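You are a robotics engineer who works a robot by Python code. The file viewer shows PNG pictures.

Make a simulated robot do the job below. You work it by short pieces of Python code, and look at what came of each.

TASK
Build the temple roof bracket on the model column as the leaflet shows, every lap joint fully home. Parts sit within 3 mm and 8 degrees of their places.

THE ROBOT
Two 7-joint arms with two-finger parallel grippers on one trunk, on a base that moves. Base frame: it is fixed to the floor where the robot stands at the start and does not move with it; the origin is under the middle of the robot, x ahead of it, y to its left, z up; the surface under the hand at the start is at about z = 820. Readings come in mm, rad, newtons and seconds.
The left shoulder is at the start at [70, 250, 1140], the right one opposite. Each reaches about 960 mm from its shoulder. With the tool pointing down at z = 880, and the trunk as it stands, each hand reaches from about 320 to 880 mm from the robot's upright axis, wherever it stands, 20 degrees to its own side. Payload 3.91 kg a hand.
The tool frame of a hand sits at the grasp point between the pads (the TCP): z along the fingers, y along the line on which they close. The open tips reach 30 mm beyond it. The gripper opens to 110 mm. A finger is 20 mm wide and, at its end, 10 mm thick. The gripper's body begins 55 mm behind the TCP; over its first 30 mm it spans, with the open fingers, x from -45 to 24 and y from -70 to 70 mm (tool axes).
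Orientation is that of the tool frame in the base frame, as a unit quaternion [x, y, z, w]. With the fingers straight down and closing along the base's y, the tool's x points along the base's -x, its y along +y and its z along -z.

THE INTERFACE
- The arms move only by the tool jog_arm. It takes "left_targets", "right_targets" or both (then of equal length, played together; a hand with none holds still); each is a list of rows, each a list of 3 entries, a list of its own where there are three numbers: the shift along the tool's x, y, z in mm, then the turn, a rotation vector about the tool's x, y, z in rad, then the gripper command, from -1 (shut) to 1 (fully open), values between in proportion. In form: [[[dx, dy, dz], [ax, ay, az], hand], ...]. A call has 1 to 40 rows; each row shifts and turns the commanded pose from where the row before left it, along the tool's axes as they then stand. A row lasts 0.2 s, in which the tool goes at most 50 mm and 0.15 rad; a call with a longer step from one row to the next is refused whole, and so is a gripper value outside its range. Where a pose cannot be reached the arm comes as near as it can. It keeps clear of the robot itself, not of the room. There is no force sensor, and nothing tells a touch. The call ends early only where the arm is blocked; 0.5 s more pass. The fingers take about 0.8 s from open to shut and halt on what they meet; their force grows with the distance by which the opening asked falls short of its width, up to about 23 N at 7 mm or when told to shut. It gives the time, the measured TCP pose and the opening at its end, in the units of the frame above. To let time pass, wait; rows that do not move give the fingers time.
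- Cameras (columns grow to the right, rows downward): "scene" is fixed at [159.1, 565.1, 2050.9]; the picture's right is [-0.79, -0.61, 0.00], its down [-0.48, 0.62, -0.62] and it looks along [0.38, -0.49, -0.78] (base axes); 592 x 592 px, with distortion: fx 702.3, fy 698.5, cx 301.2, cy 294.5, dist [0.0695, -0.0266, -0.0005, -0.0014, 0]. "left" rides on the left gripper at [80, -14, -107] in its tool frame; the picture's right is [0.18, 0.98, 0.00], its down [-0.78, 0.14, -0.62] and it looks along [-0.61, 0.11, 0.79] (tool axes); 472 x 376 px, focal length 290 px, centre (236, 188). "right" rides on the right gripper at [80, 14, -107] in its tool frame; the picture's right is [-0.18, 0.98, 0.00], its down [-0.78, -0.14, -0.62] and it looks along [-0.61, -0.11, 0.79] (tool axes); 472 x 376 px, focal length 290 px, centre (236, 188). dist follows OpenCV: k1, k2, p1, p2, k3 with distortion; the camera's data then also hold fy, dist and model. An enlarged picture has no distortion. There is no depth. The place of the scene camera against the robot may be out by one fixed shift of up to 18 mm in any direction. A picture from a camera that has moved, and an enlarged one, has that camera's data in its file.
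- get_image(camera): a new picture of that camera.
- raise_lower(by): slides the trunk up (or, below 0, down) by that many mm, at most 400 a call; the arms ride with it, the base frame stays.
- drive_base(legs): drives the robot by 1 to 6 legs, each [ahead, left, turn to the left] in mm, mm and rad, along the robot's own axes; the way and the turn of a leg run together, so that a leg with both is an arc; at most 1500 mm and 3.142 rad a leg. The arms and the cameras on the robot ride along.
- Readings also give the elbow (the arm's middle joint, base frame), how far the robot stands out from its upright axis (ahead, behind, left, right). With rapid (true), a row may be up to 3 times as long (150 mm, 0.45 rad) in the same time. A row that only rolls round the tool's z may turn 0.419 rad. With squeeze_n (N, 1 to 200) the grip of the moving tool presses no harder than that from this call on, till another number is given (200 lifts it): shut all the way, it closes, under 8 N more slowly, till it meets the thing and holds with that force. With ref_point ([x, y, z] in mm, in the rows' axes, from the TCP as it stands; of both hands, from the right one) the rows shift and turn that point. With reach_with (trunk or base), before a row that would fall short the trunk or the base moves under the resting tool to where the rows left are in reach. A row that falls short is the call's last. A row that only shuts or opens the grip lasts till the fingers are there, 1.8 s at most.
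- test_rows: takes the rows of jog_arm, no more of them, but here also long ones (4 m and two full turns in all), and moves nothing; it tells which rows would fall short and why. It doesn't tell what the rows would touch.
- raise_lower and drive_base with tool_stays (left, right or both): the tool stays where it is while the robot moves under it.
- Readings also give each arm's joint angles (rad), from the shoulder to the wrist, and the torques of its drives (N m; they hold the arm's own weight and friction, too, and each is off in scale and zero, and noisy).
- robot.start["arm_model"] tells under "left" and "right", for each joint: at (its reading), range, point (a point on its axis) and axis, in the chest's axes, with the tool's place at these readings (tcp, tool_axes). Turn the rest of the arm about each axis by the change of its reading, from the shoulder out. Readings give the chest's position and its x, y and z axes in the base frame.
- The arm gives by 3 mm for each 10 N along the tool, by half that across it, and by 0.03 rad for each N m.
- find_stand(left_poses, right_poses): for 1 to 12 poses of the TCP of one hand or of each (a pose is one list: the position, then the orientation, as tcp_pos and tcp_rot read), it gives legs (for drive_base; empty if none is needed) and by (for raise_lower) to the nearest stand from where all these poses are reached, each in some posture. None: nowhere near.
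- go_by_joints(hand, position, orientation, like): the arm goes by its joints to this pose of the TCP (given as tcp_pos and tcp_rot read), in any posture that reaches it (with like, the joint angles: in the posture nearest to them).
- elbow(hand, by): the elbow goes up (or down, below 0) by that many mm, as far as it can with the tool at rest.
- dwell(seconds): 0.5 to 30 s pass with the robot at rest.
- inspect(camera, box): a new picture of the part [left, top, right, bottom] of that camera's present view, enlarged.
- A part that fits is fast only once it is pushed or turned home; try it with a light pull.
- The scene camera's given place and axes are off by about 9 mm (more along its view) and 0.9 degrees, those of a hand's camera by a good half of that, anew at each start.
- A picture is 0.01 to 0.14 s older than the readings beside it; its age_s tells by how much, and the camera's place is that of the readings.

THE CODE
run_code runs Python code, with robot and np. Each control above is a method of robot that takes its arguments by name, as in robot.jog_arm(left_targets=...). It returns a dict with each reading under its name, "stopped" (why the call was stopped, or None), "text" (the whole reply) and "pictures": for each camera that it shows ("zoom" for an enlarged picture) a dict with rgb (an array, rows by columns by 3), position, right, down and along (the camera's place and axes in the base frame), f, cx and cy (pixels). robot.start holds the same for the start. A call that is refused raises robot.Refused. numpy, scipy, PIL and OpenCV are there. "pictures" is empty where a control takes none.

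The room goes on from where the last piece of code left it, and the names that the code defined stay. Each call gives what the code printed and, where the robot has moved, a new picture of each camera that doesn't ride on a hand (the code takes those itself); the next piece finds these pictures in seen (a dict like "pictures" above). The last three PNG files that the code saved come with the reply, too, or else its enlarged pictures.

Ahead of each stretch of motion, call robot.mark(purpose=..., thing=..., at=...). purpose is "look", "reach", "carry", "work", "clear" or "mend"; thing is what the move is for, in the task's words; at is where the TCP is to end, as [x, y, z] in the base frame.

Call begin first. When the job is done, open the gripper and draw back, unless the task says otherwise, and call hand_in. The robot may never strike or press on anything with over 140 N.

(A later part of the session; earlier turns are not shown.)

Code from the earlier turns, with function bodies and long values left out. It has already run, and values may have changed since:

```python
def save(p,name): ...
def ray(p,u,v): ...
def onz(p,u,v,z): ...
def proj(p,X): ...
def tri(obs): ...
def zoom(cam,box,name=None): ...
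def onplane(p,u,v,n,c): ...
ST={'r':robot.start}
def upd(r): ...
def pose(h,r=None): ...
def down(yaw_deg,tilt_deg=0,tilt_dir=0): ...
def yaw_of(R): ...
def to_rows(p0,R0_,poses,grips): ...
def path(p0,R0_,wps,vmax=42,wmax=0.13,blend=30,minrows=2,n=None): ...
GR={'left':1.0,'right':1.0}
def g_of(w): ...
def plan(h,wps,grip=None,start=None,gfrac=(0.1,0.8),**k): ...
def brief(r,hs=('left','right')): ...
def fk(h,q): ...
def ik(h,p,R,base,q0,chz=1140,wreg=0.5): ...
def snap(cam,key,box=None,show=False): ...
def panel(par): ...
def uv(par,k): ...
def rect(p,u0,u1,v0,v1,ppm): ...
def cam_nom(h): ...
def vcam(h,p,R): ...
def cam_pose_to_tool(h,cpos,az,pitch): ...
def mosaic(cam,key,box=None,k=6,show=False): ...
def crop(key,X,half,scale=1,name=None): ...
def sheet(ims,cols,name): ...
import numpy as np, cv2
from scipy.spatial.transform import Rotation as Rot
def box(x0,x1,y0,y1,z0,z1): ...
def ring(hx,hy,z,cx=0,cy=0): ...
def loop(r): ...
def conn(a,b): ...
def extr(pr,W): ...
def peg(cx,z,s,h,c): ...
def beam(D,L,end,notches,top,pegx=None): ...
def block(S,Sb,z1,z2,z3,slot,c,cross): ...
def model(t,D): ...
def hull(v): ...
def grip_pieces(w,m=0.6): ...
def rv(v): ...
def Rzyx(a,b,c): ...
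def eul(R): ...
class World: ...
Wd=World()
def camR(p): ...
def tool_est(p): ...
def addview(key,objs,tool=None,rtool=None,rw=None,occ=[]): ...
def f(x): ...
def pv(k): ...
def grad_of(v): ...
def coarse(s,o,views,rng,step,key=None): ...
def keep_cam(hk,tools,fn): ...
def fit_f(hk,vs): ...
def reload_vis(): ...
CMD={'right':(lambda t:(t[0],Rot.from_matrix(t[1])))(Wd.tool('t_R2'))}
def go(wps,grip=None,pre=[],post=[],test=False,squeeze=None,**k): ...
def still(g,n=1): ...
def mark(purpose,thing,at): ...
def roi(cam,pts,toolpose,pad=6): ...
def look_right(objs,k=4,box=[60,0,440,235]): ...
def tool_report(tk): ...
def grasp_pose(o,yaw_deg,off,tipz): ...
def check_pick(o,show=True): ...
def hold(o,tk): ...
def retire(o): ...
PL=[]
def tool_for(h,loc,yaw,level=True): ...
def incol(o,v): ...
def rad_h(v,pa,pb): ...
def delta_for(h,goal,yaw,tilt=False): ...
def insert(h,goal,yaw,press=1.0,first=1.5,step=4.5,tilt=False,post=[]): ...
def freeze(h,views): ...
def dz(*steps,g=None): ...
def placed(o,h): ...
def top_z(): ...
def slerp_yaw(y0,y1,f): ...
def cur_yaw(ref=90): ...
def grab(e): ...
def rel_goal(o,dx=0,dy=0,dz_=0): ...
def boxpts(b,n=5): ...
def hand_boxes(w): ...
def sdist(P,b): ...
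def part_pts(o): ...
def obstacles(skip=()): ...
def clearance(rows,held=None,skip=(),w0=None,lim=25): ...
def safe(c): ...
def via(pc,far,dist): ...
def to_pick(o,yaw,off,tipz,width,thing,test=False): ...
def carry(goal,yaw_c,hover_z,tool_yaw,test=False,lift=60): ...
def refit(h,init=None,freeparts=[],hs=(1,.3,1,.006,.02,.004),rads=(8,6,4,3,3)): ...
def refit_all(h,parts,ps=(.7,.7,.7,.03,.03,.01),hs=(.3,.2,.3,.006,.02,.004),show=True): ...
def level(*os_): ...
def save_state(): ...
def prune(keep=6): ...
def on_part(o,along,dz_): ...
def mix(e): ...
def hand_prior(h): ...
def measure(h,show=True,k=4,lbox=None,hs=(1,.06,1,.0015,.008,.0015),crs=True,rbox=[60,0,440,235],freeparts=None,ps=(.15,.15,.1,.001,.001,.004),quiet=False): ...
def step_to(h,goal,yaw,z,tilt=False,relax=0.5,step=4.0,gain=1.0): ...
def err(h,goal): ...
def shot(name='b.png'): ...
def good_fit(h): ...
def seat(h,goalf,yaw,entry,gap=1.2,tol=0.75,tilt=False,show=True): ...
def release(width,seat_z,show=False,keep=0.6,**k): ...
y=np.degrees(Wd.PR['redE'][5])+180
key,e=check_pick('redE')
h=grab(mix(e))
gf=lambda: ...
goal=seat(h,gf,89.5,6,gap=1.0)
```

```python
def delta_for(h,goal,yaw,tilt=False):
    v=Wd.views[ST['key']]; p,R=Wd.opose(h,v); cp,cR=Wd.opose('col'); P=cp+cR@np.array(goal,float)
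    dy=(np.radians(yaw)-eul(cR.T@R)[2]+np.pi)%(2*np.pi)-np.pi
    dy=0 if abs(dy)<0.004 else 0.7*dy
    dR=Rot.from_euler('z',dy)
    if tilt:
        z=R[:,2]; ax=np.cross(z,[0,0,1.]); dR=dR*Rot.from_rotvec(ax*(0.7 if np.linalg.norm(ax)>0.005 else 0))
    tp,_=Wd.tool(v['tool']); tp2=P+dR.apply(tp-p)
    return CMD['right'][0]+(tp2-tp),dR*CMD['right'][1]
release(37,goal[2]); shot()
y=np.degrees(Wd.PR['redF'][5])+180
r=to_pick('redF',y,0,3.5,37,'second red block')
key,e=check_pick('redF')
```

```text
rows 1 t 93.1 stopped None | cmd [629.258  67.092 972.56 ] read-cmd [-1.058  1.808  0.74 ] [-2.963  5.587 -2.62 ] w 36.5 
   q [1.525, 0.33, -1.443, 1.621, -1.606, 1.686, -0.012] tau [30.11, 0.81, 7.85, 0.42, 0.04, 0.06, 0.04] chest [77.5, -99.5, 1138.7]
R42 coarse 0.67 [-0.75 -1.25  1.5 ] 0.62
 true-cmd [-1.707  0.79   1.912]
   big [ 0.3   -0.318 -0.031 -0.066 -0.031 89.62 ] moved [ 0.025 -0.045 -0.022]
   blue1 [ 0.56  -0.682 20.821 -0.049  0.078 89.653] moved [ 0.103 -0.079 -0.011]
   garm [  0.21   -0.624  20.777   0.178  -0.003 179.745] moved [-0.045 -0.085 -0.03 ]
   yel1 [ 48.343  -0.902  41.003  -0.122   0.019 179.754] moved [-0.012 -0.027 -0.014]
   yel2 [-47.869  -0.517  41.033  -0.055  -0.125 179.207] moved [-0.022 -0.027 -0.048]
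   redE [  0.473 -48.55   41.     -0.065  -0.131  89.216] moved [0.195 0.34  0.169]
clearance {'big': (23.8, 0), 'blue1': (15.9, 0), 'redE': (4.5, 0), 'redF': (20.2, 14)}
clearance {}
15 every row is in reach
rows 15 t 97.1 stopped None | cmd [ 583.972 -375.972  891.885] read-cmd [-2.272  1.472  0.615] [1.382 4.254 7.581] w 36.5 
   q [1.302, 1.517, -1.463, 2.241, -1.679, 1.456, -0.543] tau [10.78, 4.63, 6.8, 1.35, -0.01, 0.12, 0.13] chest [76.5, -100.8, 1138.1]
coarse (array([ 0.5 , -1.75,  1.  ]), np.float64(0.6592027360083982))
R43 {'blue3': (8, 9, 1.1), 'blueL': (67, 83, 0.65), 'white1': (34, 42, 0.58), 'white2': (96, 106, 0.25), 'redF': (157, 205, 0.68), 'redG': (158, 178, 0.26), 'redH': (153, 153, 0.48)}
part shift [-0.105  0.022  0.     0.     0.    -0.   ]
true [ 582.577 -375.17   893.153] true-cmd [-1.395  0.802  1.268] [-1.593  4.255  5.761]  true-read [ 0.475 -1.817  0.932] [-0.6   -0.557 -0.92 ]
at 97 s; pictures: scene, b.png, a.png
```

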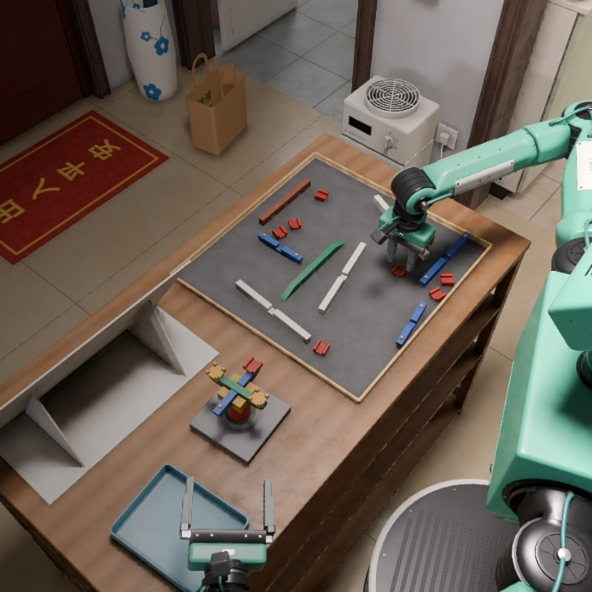

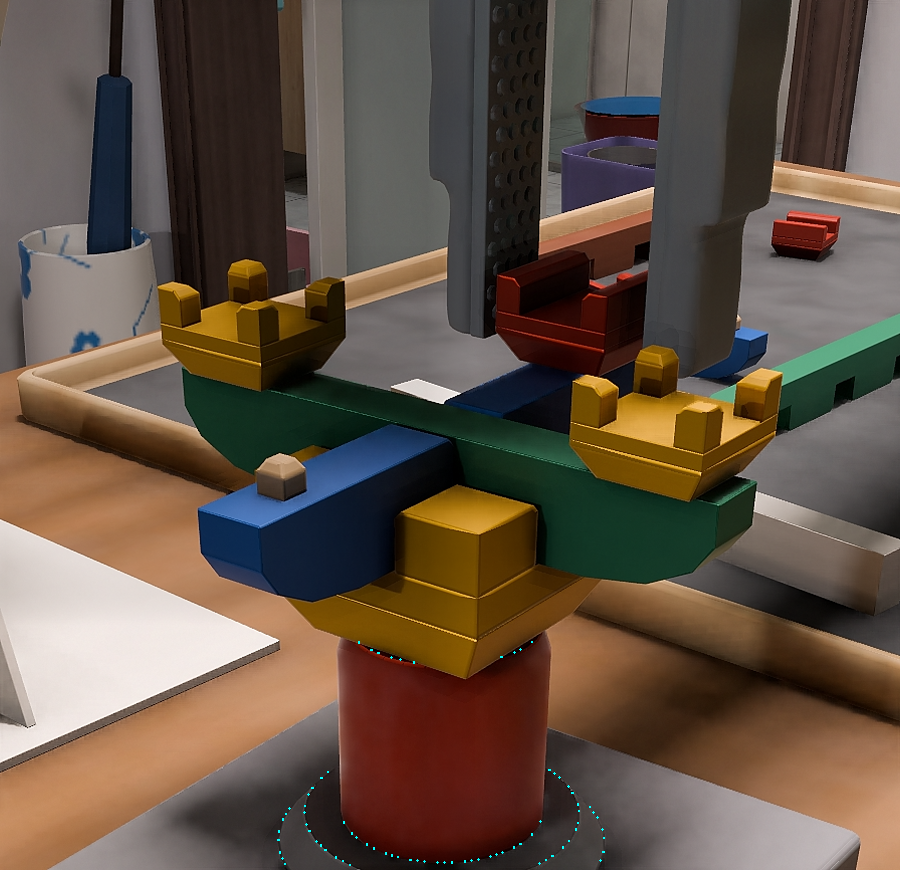

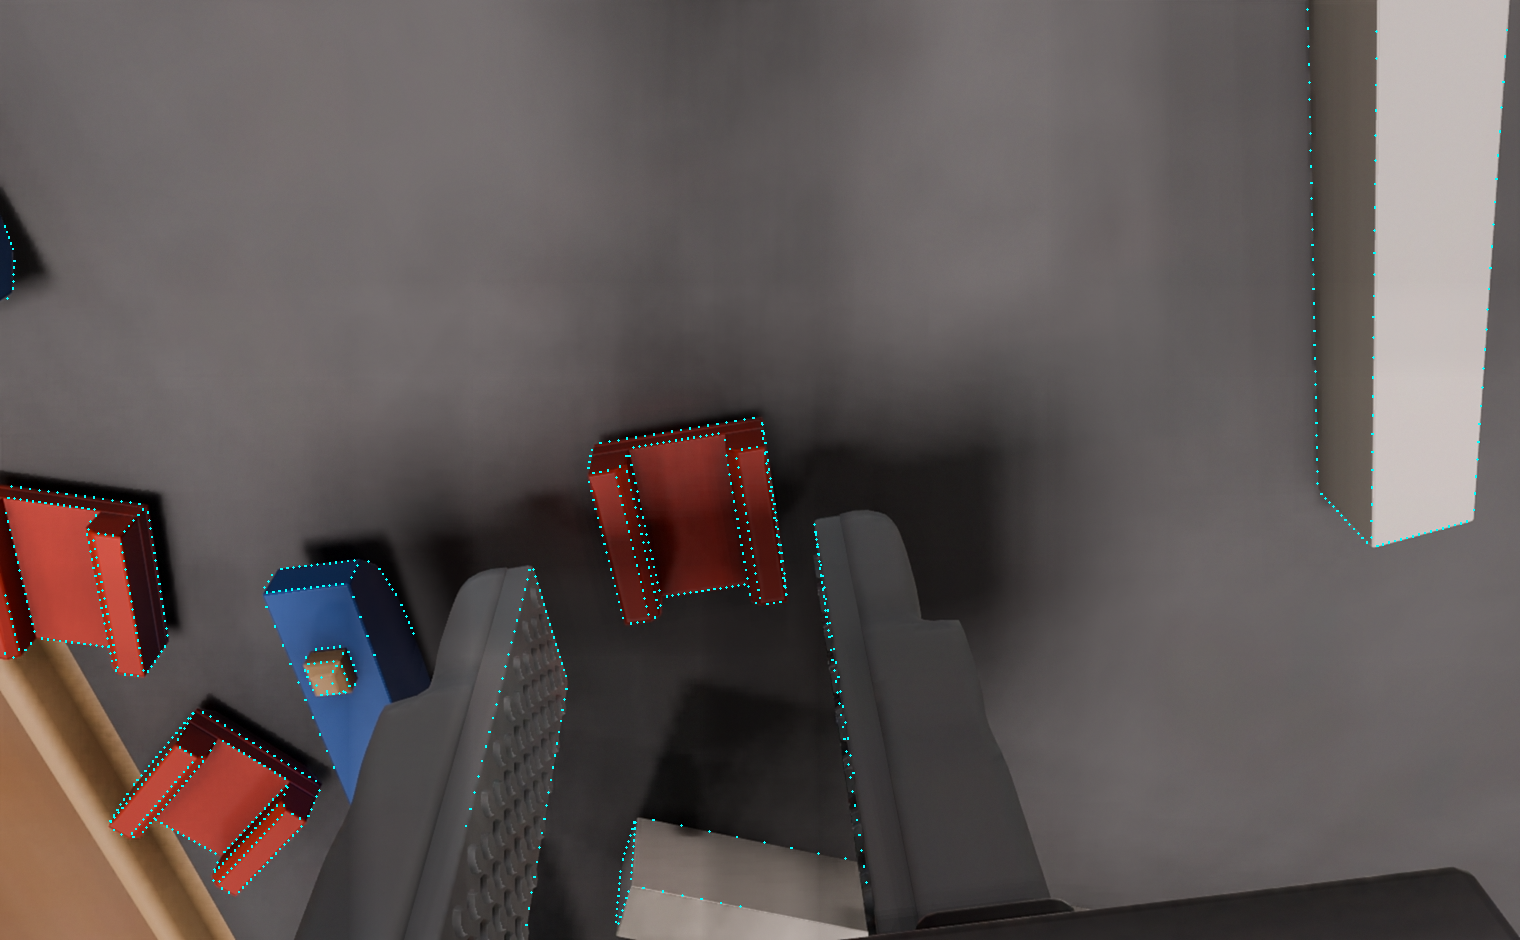

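```python
OFFC=np.array([-1.2,0.4,1.7]); NEU=np.array([-1.2,0.5,1.7])
h=grab(mix(e))
gf=lambda:on_part('blue1',48,20)
r=carry(gf(),89.6,gf()[2]+6+3.5,93.6)
measure(h); goal=seat(h,gf,89.6,6,gap=1.0)
```

```text
rows 5 t 98.8 stopped None | cmd [ 584.164 -376.6    858.201] read-cmd [-0.364  0.3    0.699] [ 0.    -0.    -1.921] w 25.3 
   q [1.239, 1.506, -1.499, 2.222, -1.749, 1.381, -0.531] tau [10.39, 5.41, 6.26, 1.26, 0.05, 0.05, 0.08] chest [76.4, -100.8, 1138.2]
clearance {}
18 every row is in reach
rows 18 t 103.5 stopped None | cmd [623.792 163.077 982.491] read-cmd [0.408 0.723 0.509] [-4.201 -1.531  1.041] w 25.3 
   q [1.564, 0.089, -1.461, 1.353, -1.606, 1.677, -0.049] tau [30.49, 0.08, 8.02, 0.7, 0.1, 0.04, 0.08] chest [76.7, -97.3, 1137.6]
coarse hand [-0.6   -0.6   -0.016] 0.58
R44 coarse 0.68 [-0.25 -0.5   0.5 ] 0.62
 R col 67/94 0.35 plate 65/72 0.49 big 35/51 0.09 blue1 71/104 0.28 garm 32/37 0.53 yel1 96/123 0.51 yel2 8/10 0.24 redF_h 119/174 0.62
 L col 57/64 0.39 plate 38/38 0.39 big 126/136 0.30 blue1 112/121 0.67 garm 56/69 0.65 yel1 8/9 0.33 yel2 164/188 0.52 redE 129/144 0.43 redF_h 107/126 0.43
 true-cmd [0.026 0.792 1.798]
 in hand [ -0.689  -0.064 -34.074] [-0.164 -0.584  0.04 ] 
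 HELD IN COLUMN FRAME [ 2.218 46.767 49.848 -0.265 -0.29  89.712]
err [-1.374  0.56  -8.972]
rows 2 t 104.1 stopped None | cmd [622.938 163.682 980.463] read-cmd [0.562 1.418 2.937] [-4.201 -1.531  1.041] w 25.3 
   q [1.562, 0.086, -1.463, 1.353, -1.607, 1.676, -0.047] tau [30.72, -0.04, 7.46, 0.13, 0.02, -0.02, 0.09] chest [76.7, -97.2, 1137.6]
R45 coarse 0.68 [-0.75 -1.5   1.  ] 0.6
 true-cmd [-0.128  0.259  2.585]
 in hand [ -0.654  -0.068 -34.105] [-0.165 -0.711  0.029] 
 HELD IN COLUMN FRAME [ 1.216 46.927 48.577 -0.26  -0.4   89.716]
err [-0.361  0.428 -7.653]
rows 3 t 105.2 stopped None | cmd [622.925 164.002 974.12 ] read-cmd [-1.525 -0.102  1.88 ] [-4.201 -1.531  1.041] w 25.3 
   q [1.555, 0.087, -1.468, 1.356, -1.614, 1.667, -0.045] tau [31.09, 0.68, 7.65, -0.17, 0.0, 0.13, 0.06] chest [76.6, -97.2, 1137.6]
R46 coarse 0.68 [ 0.5 -1.   0.5] 0.54
 R col 74/93 0.53 plate 69/73 0.44 big 16/51 0.20 blue1 53/94 0.31 garm 33/40 0.58 yel1 70/103 0.27 redF_h 120/176 0.52
 L col 56/63 0.35 plate 38/38 0.43 big 123/135 0.32 blue1 69/82 0.58 garm 48/63 0.49 yel1 13/14 0.86 yel2 158/188 0.52 redE 125/145 0.45 redF_h 110/123 0.39
 true-cmd [-1.025  0.373  2.042]
 in hand [ -0.685  -0.057 -34.148] [-0.167 -0.729  0.046] 
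 HELD IN COLUMN FRAME [ 0.325 47.464 41.646 -0.262 -0.548 89.709]
   blue1 [ 0.405 -0.385 20.865 -0.009  0.031 89.785] moved [-0.14   0.259 -0.059]
FINAL err [ 0.261  0.151 -0.782]
at 105 s; pictures: scene, a.png, b.png
```

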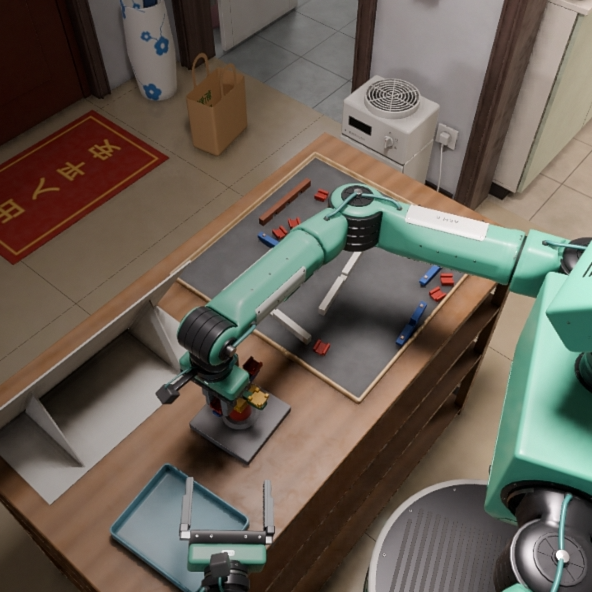

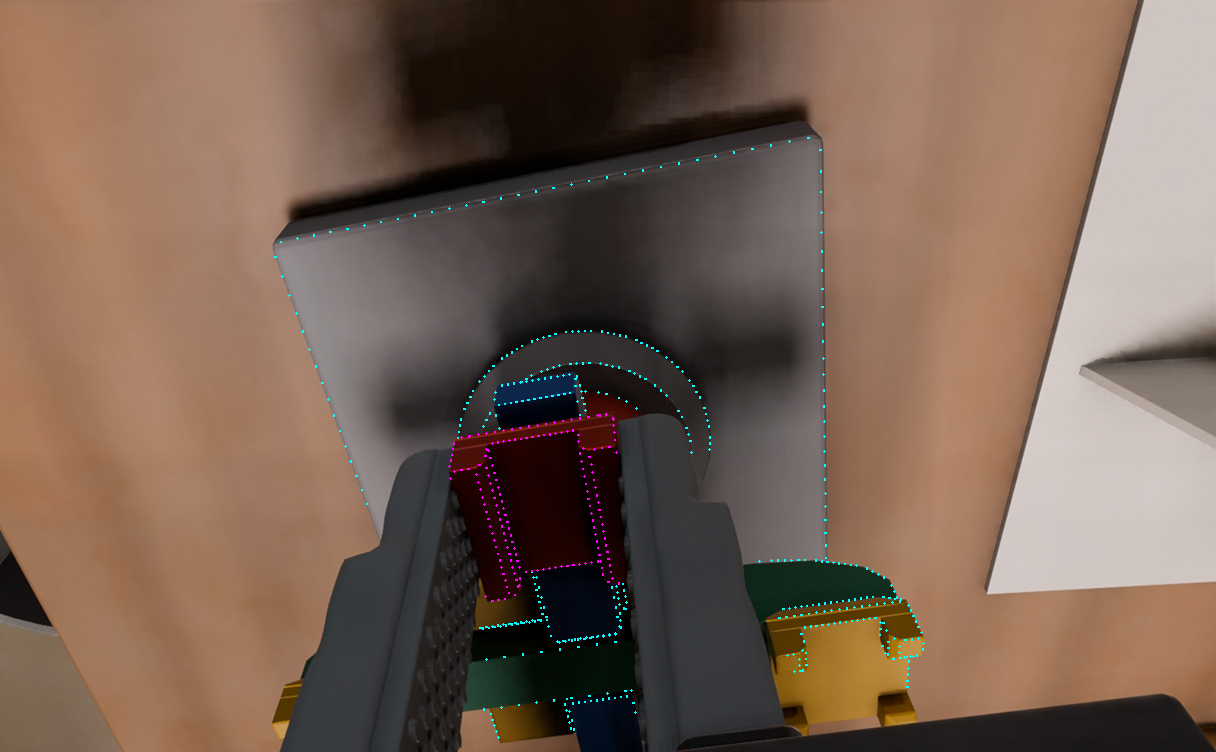

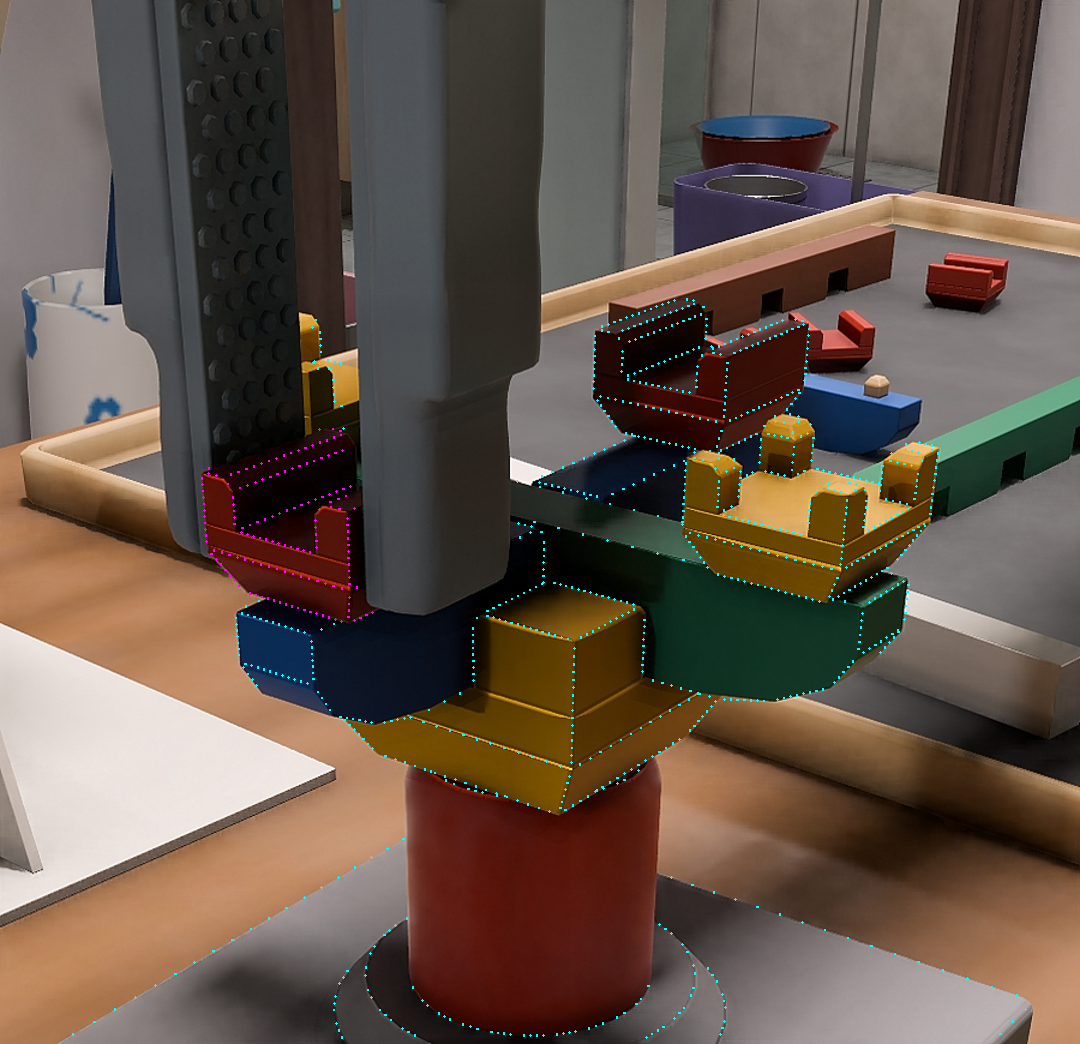

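```python
release(37,goal[2]); shot()
y=np.degrees(Wd.PR['blueL'][5])+180
r=to_pick('blueL',y,20,5,26,'long blue arm')
key,e=check_pick('blueL')
```

```text
rows 1 t 105.8 stopped None | cmd [622.925 164.002 974.12 ] read-cmd [-1.325 -0.102  1.78 ] [-7.027 -1.61   1.041] w 36.5 
   q [1.553, 0.087, -1.468, 1.354, -1.614, 1.669, -0.045] tau [30.67, 0.27, 7.65, 0.97, 0.03, 0.06, 0.13] chest [76.6, -97.2, 1137.6]
R47 coarse 0.68 [ 0.75 -0.75  0.5 ] 0.56
 true-cmd [-0.312  0.609  2.121]
   big [ 0.227 -0.363 -0.052  0.033 -0.05  89.615] moved [-0.048 -0.041 -0.058]
   blue1 [ 0.414 -0.222 20.826 -0.027 -0.022 89.619] moved [ 0.009  0.163 -0.039]
   garm [  0.407  -0.656  20.764  -0.033   0.092 179.94 ] moved [ 0.11   0.064 -0.024]
   yel1 [ 48.479  -0.825  40.935   0.003   0.005 179.735] moved [ 0.076  0.137 -0.01 ]
   yel2 [-47.794  -0.532  41.014  -0.077  -0.02  179.158] moved [-0.028  0.056 -0.013]
   redE [  0.574 -48.532  40.942   0.05   -0.049  89.899] moved [-0.052 -0.052 -0.05 ]
   redF [ 0.796 47.603 41.022  0.05  -0.024 89.579] moved [0.471 0.139 0.158]
clearance {'blue1': (17.8, 0), 'redF': (5.1, 0), 'blueL': (17.5, 19)}
clearance {}
20 every row is in reach
rows 20 t 110.9 stopped None | cmd [ 521.167 -489.463  891.885] read-cmd [0.233 0.963 1.615] [-1.433 -1.395 -1.235] w 26.3 
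   q [1.29, 1.897, -1.522, 2.304, -1.655, 1.346, -0.806] tau [1.01, 5.03, 6.56, 1.02, 0.0, 0.06, 0.14] chest [75.5, -100.3, 1136.6]
coarse (array([ 0.75, -0.75,  0.5 ]), np.float64(0.6442850006766788))
R48 {'blueL': (193, 266, 0.38), 'white1': (112, 117, 0.18), 'redG': (150, 165, 0.47)}
part shift [-0.028  0.081  0.     0.     0.     0.001]
true [ 522.439 -488.486  894.083] true-cmd [1.272 0.977 2.197] [-3.85  -2.618  1.053]  true-read [ 0.633 -0.799  0.295] [-1.082  0.101  1.611]
at 111 s; pictures: scene, b.png, a.png
```

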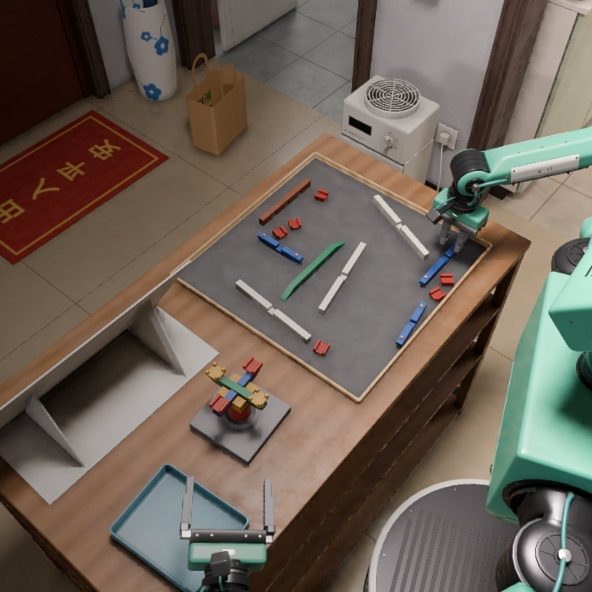

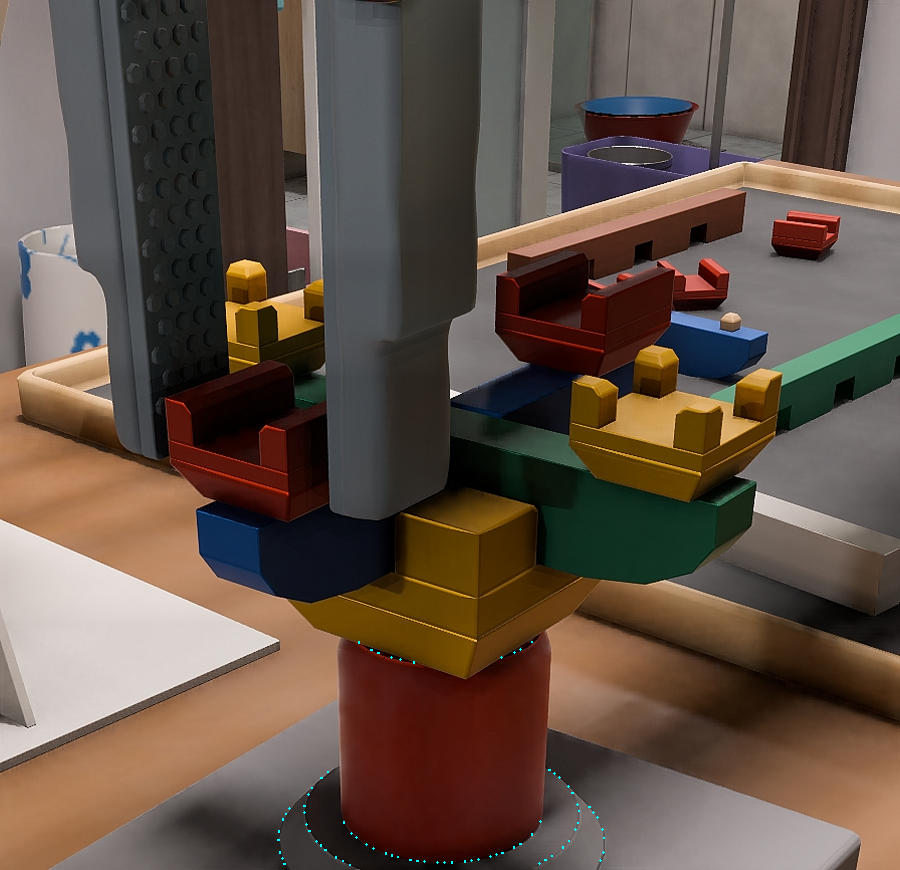

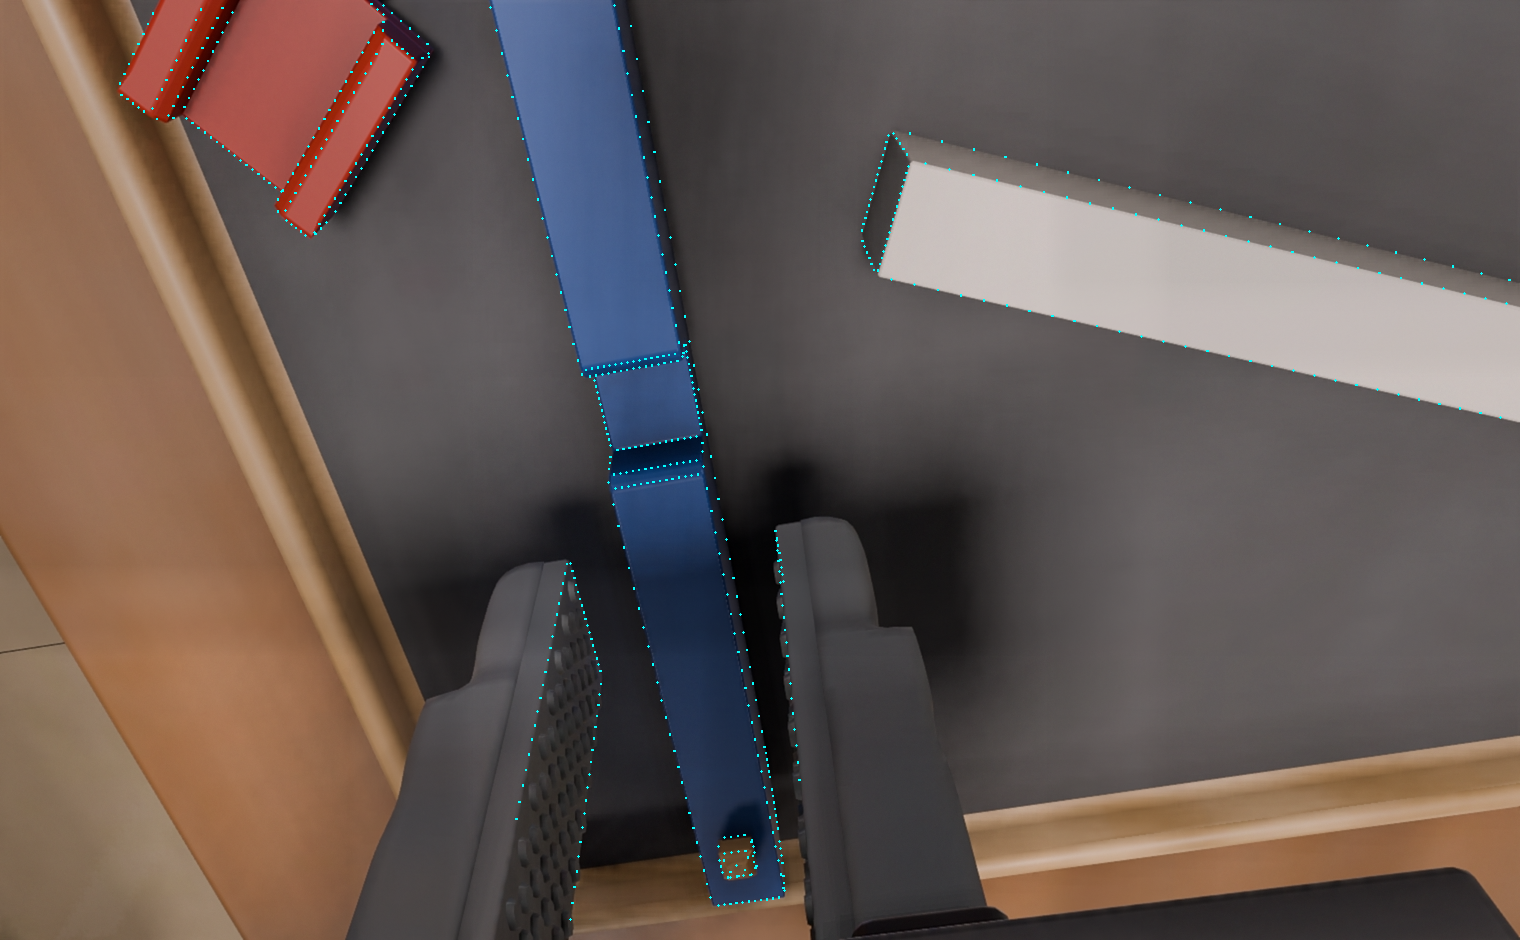

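```python
def mix(e): return (0.7*e[0]+0.3*np.array([-0.7,0.3,1.0]),e[1])
LBOX=[140,18,325,168]
def between(a,b,y=None,x=None):
    A,B_=Wd.PR[a],Wd.PR[b]; g=(A[:3]+B_[:3])/2+[0,0,10]
    if y is not None: g[1]=y
    if x is not None: g[0]=x
    return g
def dir_of(a,b):
    d=Wd.PR[b][:2]-Wd.PR[a][:2]; return np.degrees(np.arctan2(d[1],d[0]))
ymid=lambda:(Wd.PR['yel1'][1]+Wd.PR['yel2'][1])/2
h=grab(mix(e))
gf=lambda:between('redE','redF',y=ymid()+0.1); yc=dir_of('redE','redF'); print(gf(),yc)
r=carry(gf(),yc,gf()[2]+7+3.5,93.6)
measure(h); goal=seat(h,gf,yc,7,gap=0.8,tilt=True)
```

```text
rows 5 t 112.6 stopped None | cmd [ 519.47  -490.156  859.347] read-cmd [-0.47   1.056  1.953] [-1.395  1.433 -1.249] w 13.0 
   q [1.239, 1.876, -1.587, 2.292, -1.723, 1.255, -0.787] tau [2.14, 6.86, 6.46, 1.12, 0.05, -0.03, 0.17] chest [75.5, -100.3, 1136.6]
[ 0.685 -0.578 50.982] 89.86798323768122
clearance {'redG': (10.0, 0), 'redH': (21.0, 0), 'rim': (2.6, 0)}
19 every row is in reach
rows 19 t 117.5 stopped None | cmd [627.821  95.301 995.153] read-cmd [-0.221  0.499  2.647] [-1.286 -4.282 -0.81 ] w 13.0 
   q [1.552, 0.258, -1.424, 1.548, -1.6, 1.714, -0.026] tau [29.67, 0.62, 8.34, 0.8, 0.11, 0.02, 0.05] chest [76.2, -99.3, 1142.6]
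coarse hand [-1.6 -0.8  0. ] 0.63
R49 coarse 0.67 [-0.5 -0.5  1. ] 0.61
 R col 45/58 0.60 plate 38/41 0.65 big 209/244 0.17 blue1 12/16 0.65 garm 65/76 0.45 yel1 203/234 0.35 yel2 218/224 0.50 redE 2/2 1.01 redF 48/52 0.44 blueL_h 170/185 0.27
 L col 43/43 0.28 plate 36/36 0.52 big 115/121 0.19 blue1 77/94 0.60 garm 60/72 0.57 yel2 166/188 0.53 redE 103/109 0.55 redF 141/148 0.52 blueL_h 192/249 0.55
 true-cmd [-0.458  0.554  2.083]
 in hand [ 18.451  -0.096 -35.502] [-0.161  0.098 -0.028] 
 HELD IN COLUMN FRAME [ 1.661 -2.213 61.265 -0.364  0.408 89.812]
err [ -0.88    1.705 -10.281]
rows 2 t 118.2 stopped None | cmd [627.338  96.804 992.853] read-cmd [-0.438 -0.304  2.147] [-4.805 -1.902 -0.803] w 13.0 
   q [1.546, 0.258, -1.422, 1.548, -1.599, 1.709, -0.026] tau [30.1, 0.9, 8.15, 1.03, -0.02, -0.04, 0.07] chest [76.2, -99.3, 1142.6]
R50 coarse 0.66 [ 0.   -0.75  2.  ] 0.61
 true-cmd [-0.041 -0.472  3.023]
 in hand [ 18.388  -0.073 -35.641] [-0.166  0.088 -0.038] 
 HELD IN COLUMN FRAME [ 1.387 -1.594 59.87  -0.019  0.074 89.796]
err [-0.577  1.103 -8.898]
rows 2 t 118.7 stopped None | cmd [626.925  97.674 992.119] read-cmd [-0.525  1.026  1.781] [-4.805 -1.902 -0.803] w 13.0 
   q [1.546, 0.255, -1.422, 1.546, -1.599, 1.709, -0.024] tau [30.8, 0.05, 7.8, 0.76, -0.06, -0.02, 0.13] chest [76.2, -99.2, 1142.6]
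R51 coarse 0.66 [ 0.5 -2.   1. ] 0.61
 true-cmd [-0.193 -0.826  2.923]
 in hand [ 18.432  -0.079 -35.6  ] [-0.157  0.039 -0.045] 
 HELD IN COLUMN FRAME [ 0.854 -1.027 59.062  0.001  0.069 89.796]
rows 3 t 119.6 stopped None | cmd [627.175  97.791 985.242] read-cmd [-0.975  0.209  1.358] [-4.805 -1.902 -0.803] w 13.0 
   q [1.536, 0.255, -1.429, 1.548, -1.607, 1.698, -0.024] tau [30.28, 0.03, 8.21, 0.56, 0.06, 0.02, 0.1] chest [76.3, -99.3, 1142.6]
R52 coarse 0.66 [-0.25 -1.25  1.5 ] 0.6
 R col 47/57 0.62 plate 39/40 0.51 big 190/221 0.10 blue1 13/22 0.56 garm 69/82 0.38 yel1 213/245 0.32 yel2 217/230 0.51 redE 2/7 1.66 redF 37/75 0.88 blueL_h 167/185 0.34
 L col 40/45 0.49 plate 36/36 0.48 big 114/121 0.28 blue1 79/90 0.69 garm 49/66 0.50 yel1 33/38 0.30 yel2 166/188 0.44 redE 52/58 0.66 redF 101/104 0.60 blueL_h 179/230 0.68
 true-cmd [-1.271 -0.377  3.253]
 in hand [ 18.424  -0.063 -35.638] [-0.154  0.048 -0.051] 
 HELD IN COLUMN FRAME [ 0.013 -0.419 52.476  0.052  0.079 89.798]
FINAL err [ 0.569  0.02  -1.566]
at 120 s; pictures: scene, a.png, b.png
```

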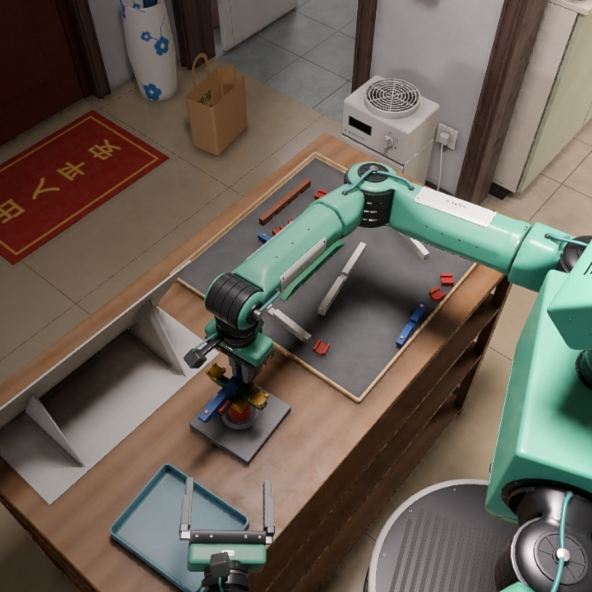

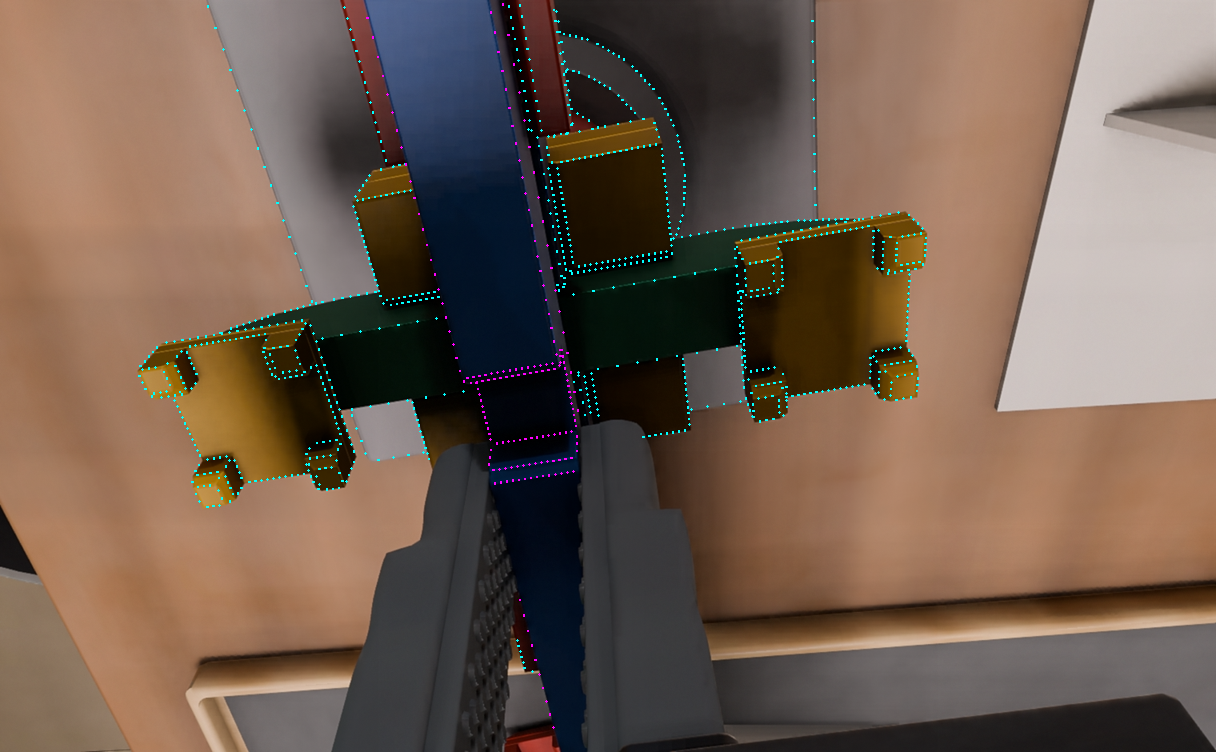

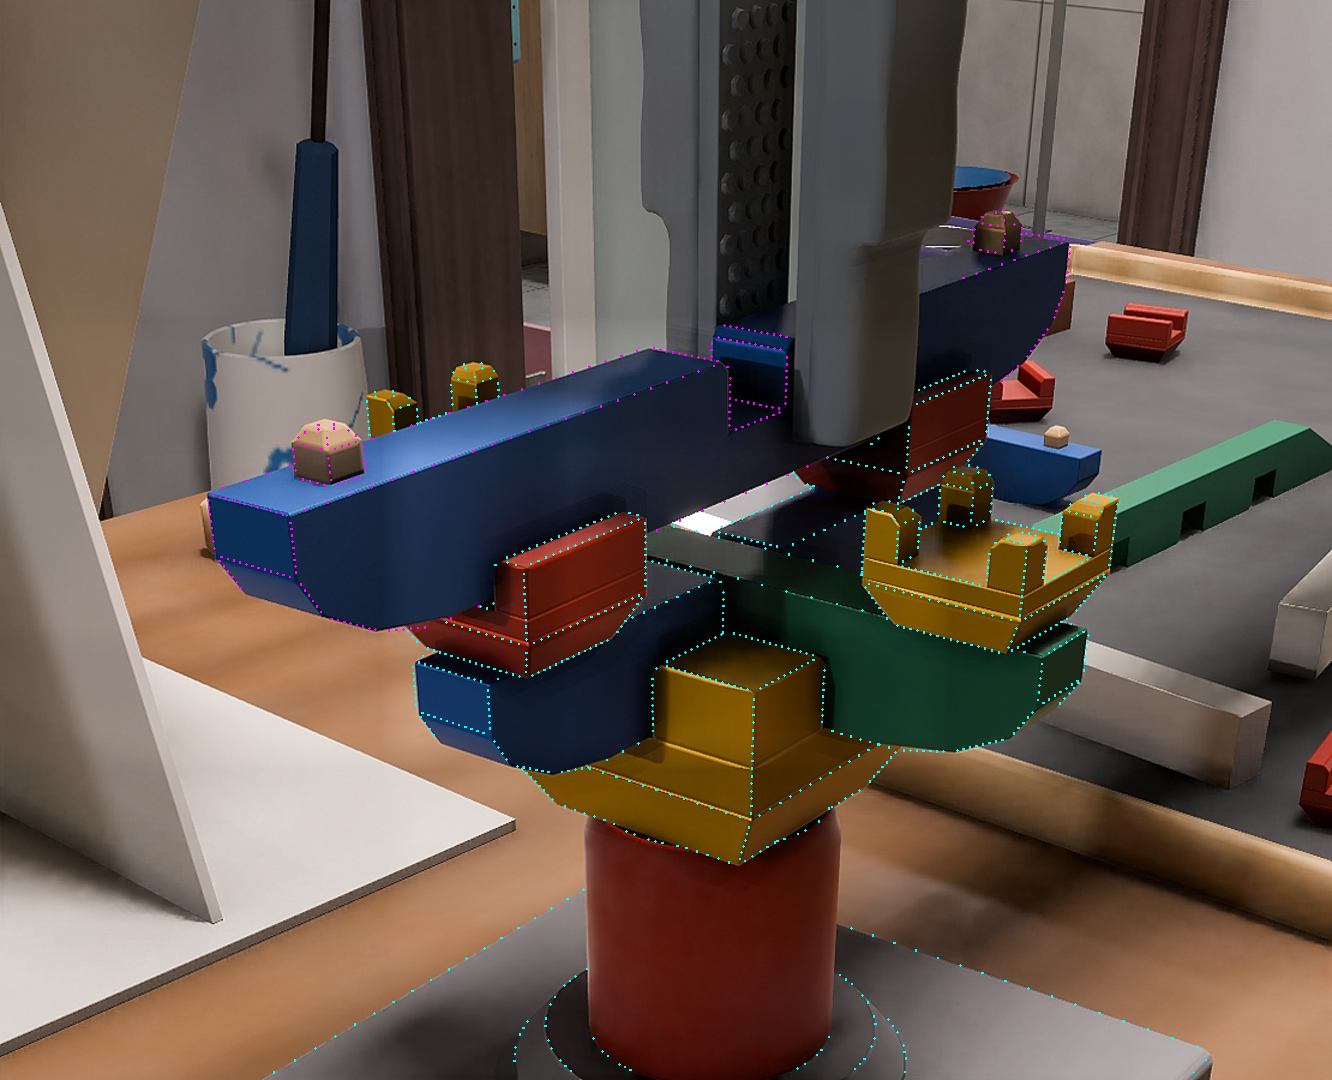

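```python
NEU=np.array([-1.1,0.2,2.1]); OFFC=np.array([-0.7,0.3,2.0])
release(26,goal[2]); shot()
y=np.degrees(Wd.PR['blue2'][5])-180
r=to_pick('blue2',y,26,5,26,'second short blue arm')
key,e=check_pick('blue2')
```

```text
rows 3 t 120.5 stopped None | cmd [627.175  97.791 984.276] read-cmd [-1.775 -1.291  1.324] [-6.26  -0.531 -0.796] w 26.1 
   q [1.536, 0.255, -1.431, 1.548, -1.609, 1.698, -0.024] tau [30.73, 0.54, 7.96, 0.47, 0.09, 0.01, 0.05] chest [76.2, -99.3, 1142.6]
R53 coarse 0.65 [ 0.5 -0.5  1. ] 0.6
 true-cmd [-1.072 -0.313  2.115]
   big [ 0.472 -0.382 -0.164 -0.027 -0.132 89.628] moved [-0.016  0.022 -0.056]
   blue1 [ 0.6   -0.296 20.822 -0.043  0.035 89.783] moved [ 0.207 -0.119 -0.131]
   garm [  0.425  -0.556  20.78    0.045   0.039 179.824] moved [ 0.019 -0.041  0.012]
   yel1 [ 48.535  -0.659  40.795  -0.159   0.013 179.919] moved [-0.01  -0.037 -0.041]
   yel2 [-47.644  -0.417  40.946  -0.118  -0.118 179.157] moved [-0.036 -0.042 -0.013]
   redE [  0.204 -48.51   40.87   -0.068  -0.017  89.925] moved [-0.172 -0.064 -0.025]
   redF [ 0.585 47.633 40.975 -0.127 -0.012 89.656] moved [-0.201  0.106  0.049]
   blueL [ 0.086 -0.129 50.817 -0.094  0.143 89.811] moved [ 0.073  0.29  -0.093]
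clearance {'panel': (51.0, 6), 'blue1': (24.5, 0), 'garm': (23.9, 0), 'yel1': (13.2, 0), 'yel2': (14.7, 0), 'redE': (9.8, 0), 'blueL': (4.8, 0), 'blue2': (17.8, 16)}
clearance {}
17 every row is in reach
rows 17 t 125.0 stopped None | cmd [ 809.786 -264.625  891.885] read-cmd [-1.686  0.925  2.615] [ 0.035  6.    -0.492] w 26.1 
   q [1.396, 0.937, -1.442, 1.492, -1.67, 1.553, 0.88] tau [25.47, 2.34, 8.26, 2.06, 0.0, 0.12, 0.11] chest [76.1, -100.3, 1135.7]
coarse (array([ 0.  , -0.25,  0.  ]), np.float64(0.6508299158791061))
R54 {'blue2': (217, 265, 0.35), 'ang': (180, 200, 0.23), 'white3': (17, 19, 0.21), 'redB': (98, 154, 0.39), 'redC': (125, 127, 0.4)}
part shift [-0.13   0.087  0.     0.     0.    -0.   ]
true [ 808.628 -263.516  893.736] true-cmd [-1.158  1.109  1.851] [-1.273  8.039  1.038]  true-read [-0.017 -0.303 -0.146] [-0.85   0.872  1.117]
at 125 s; pictures: scene, b.png, a.png
```

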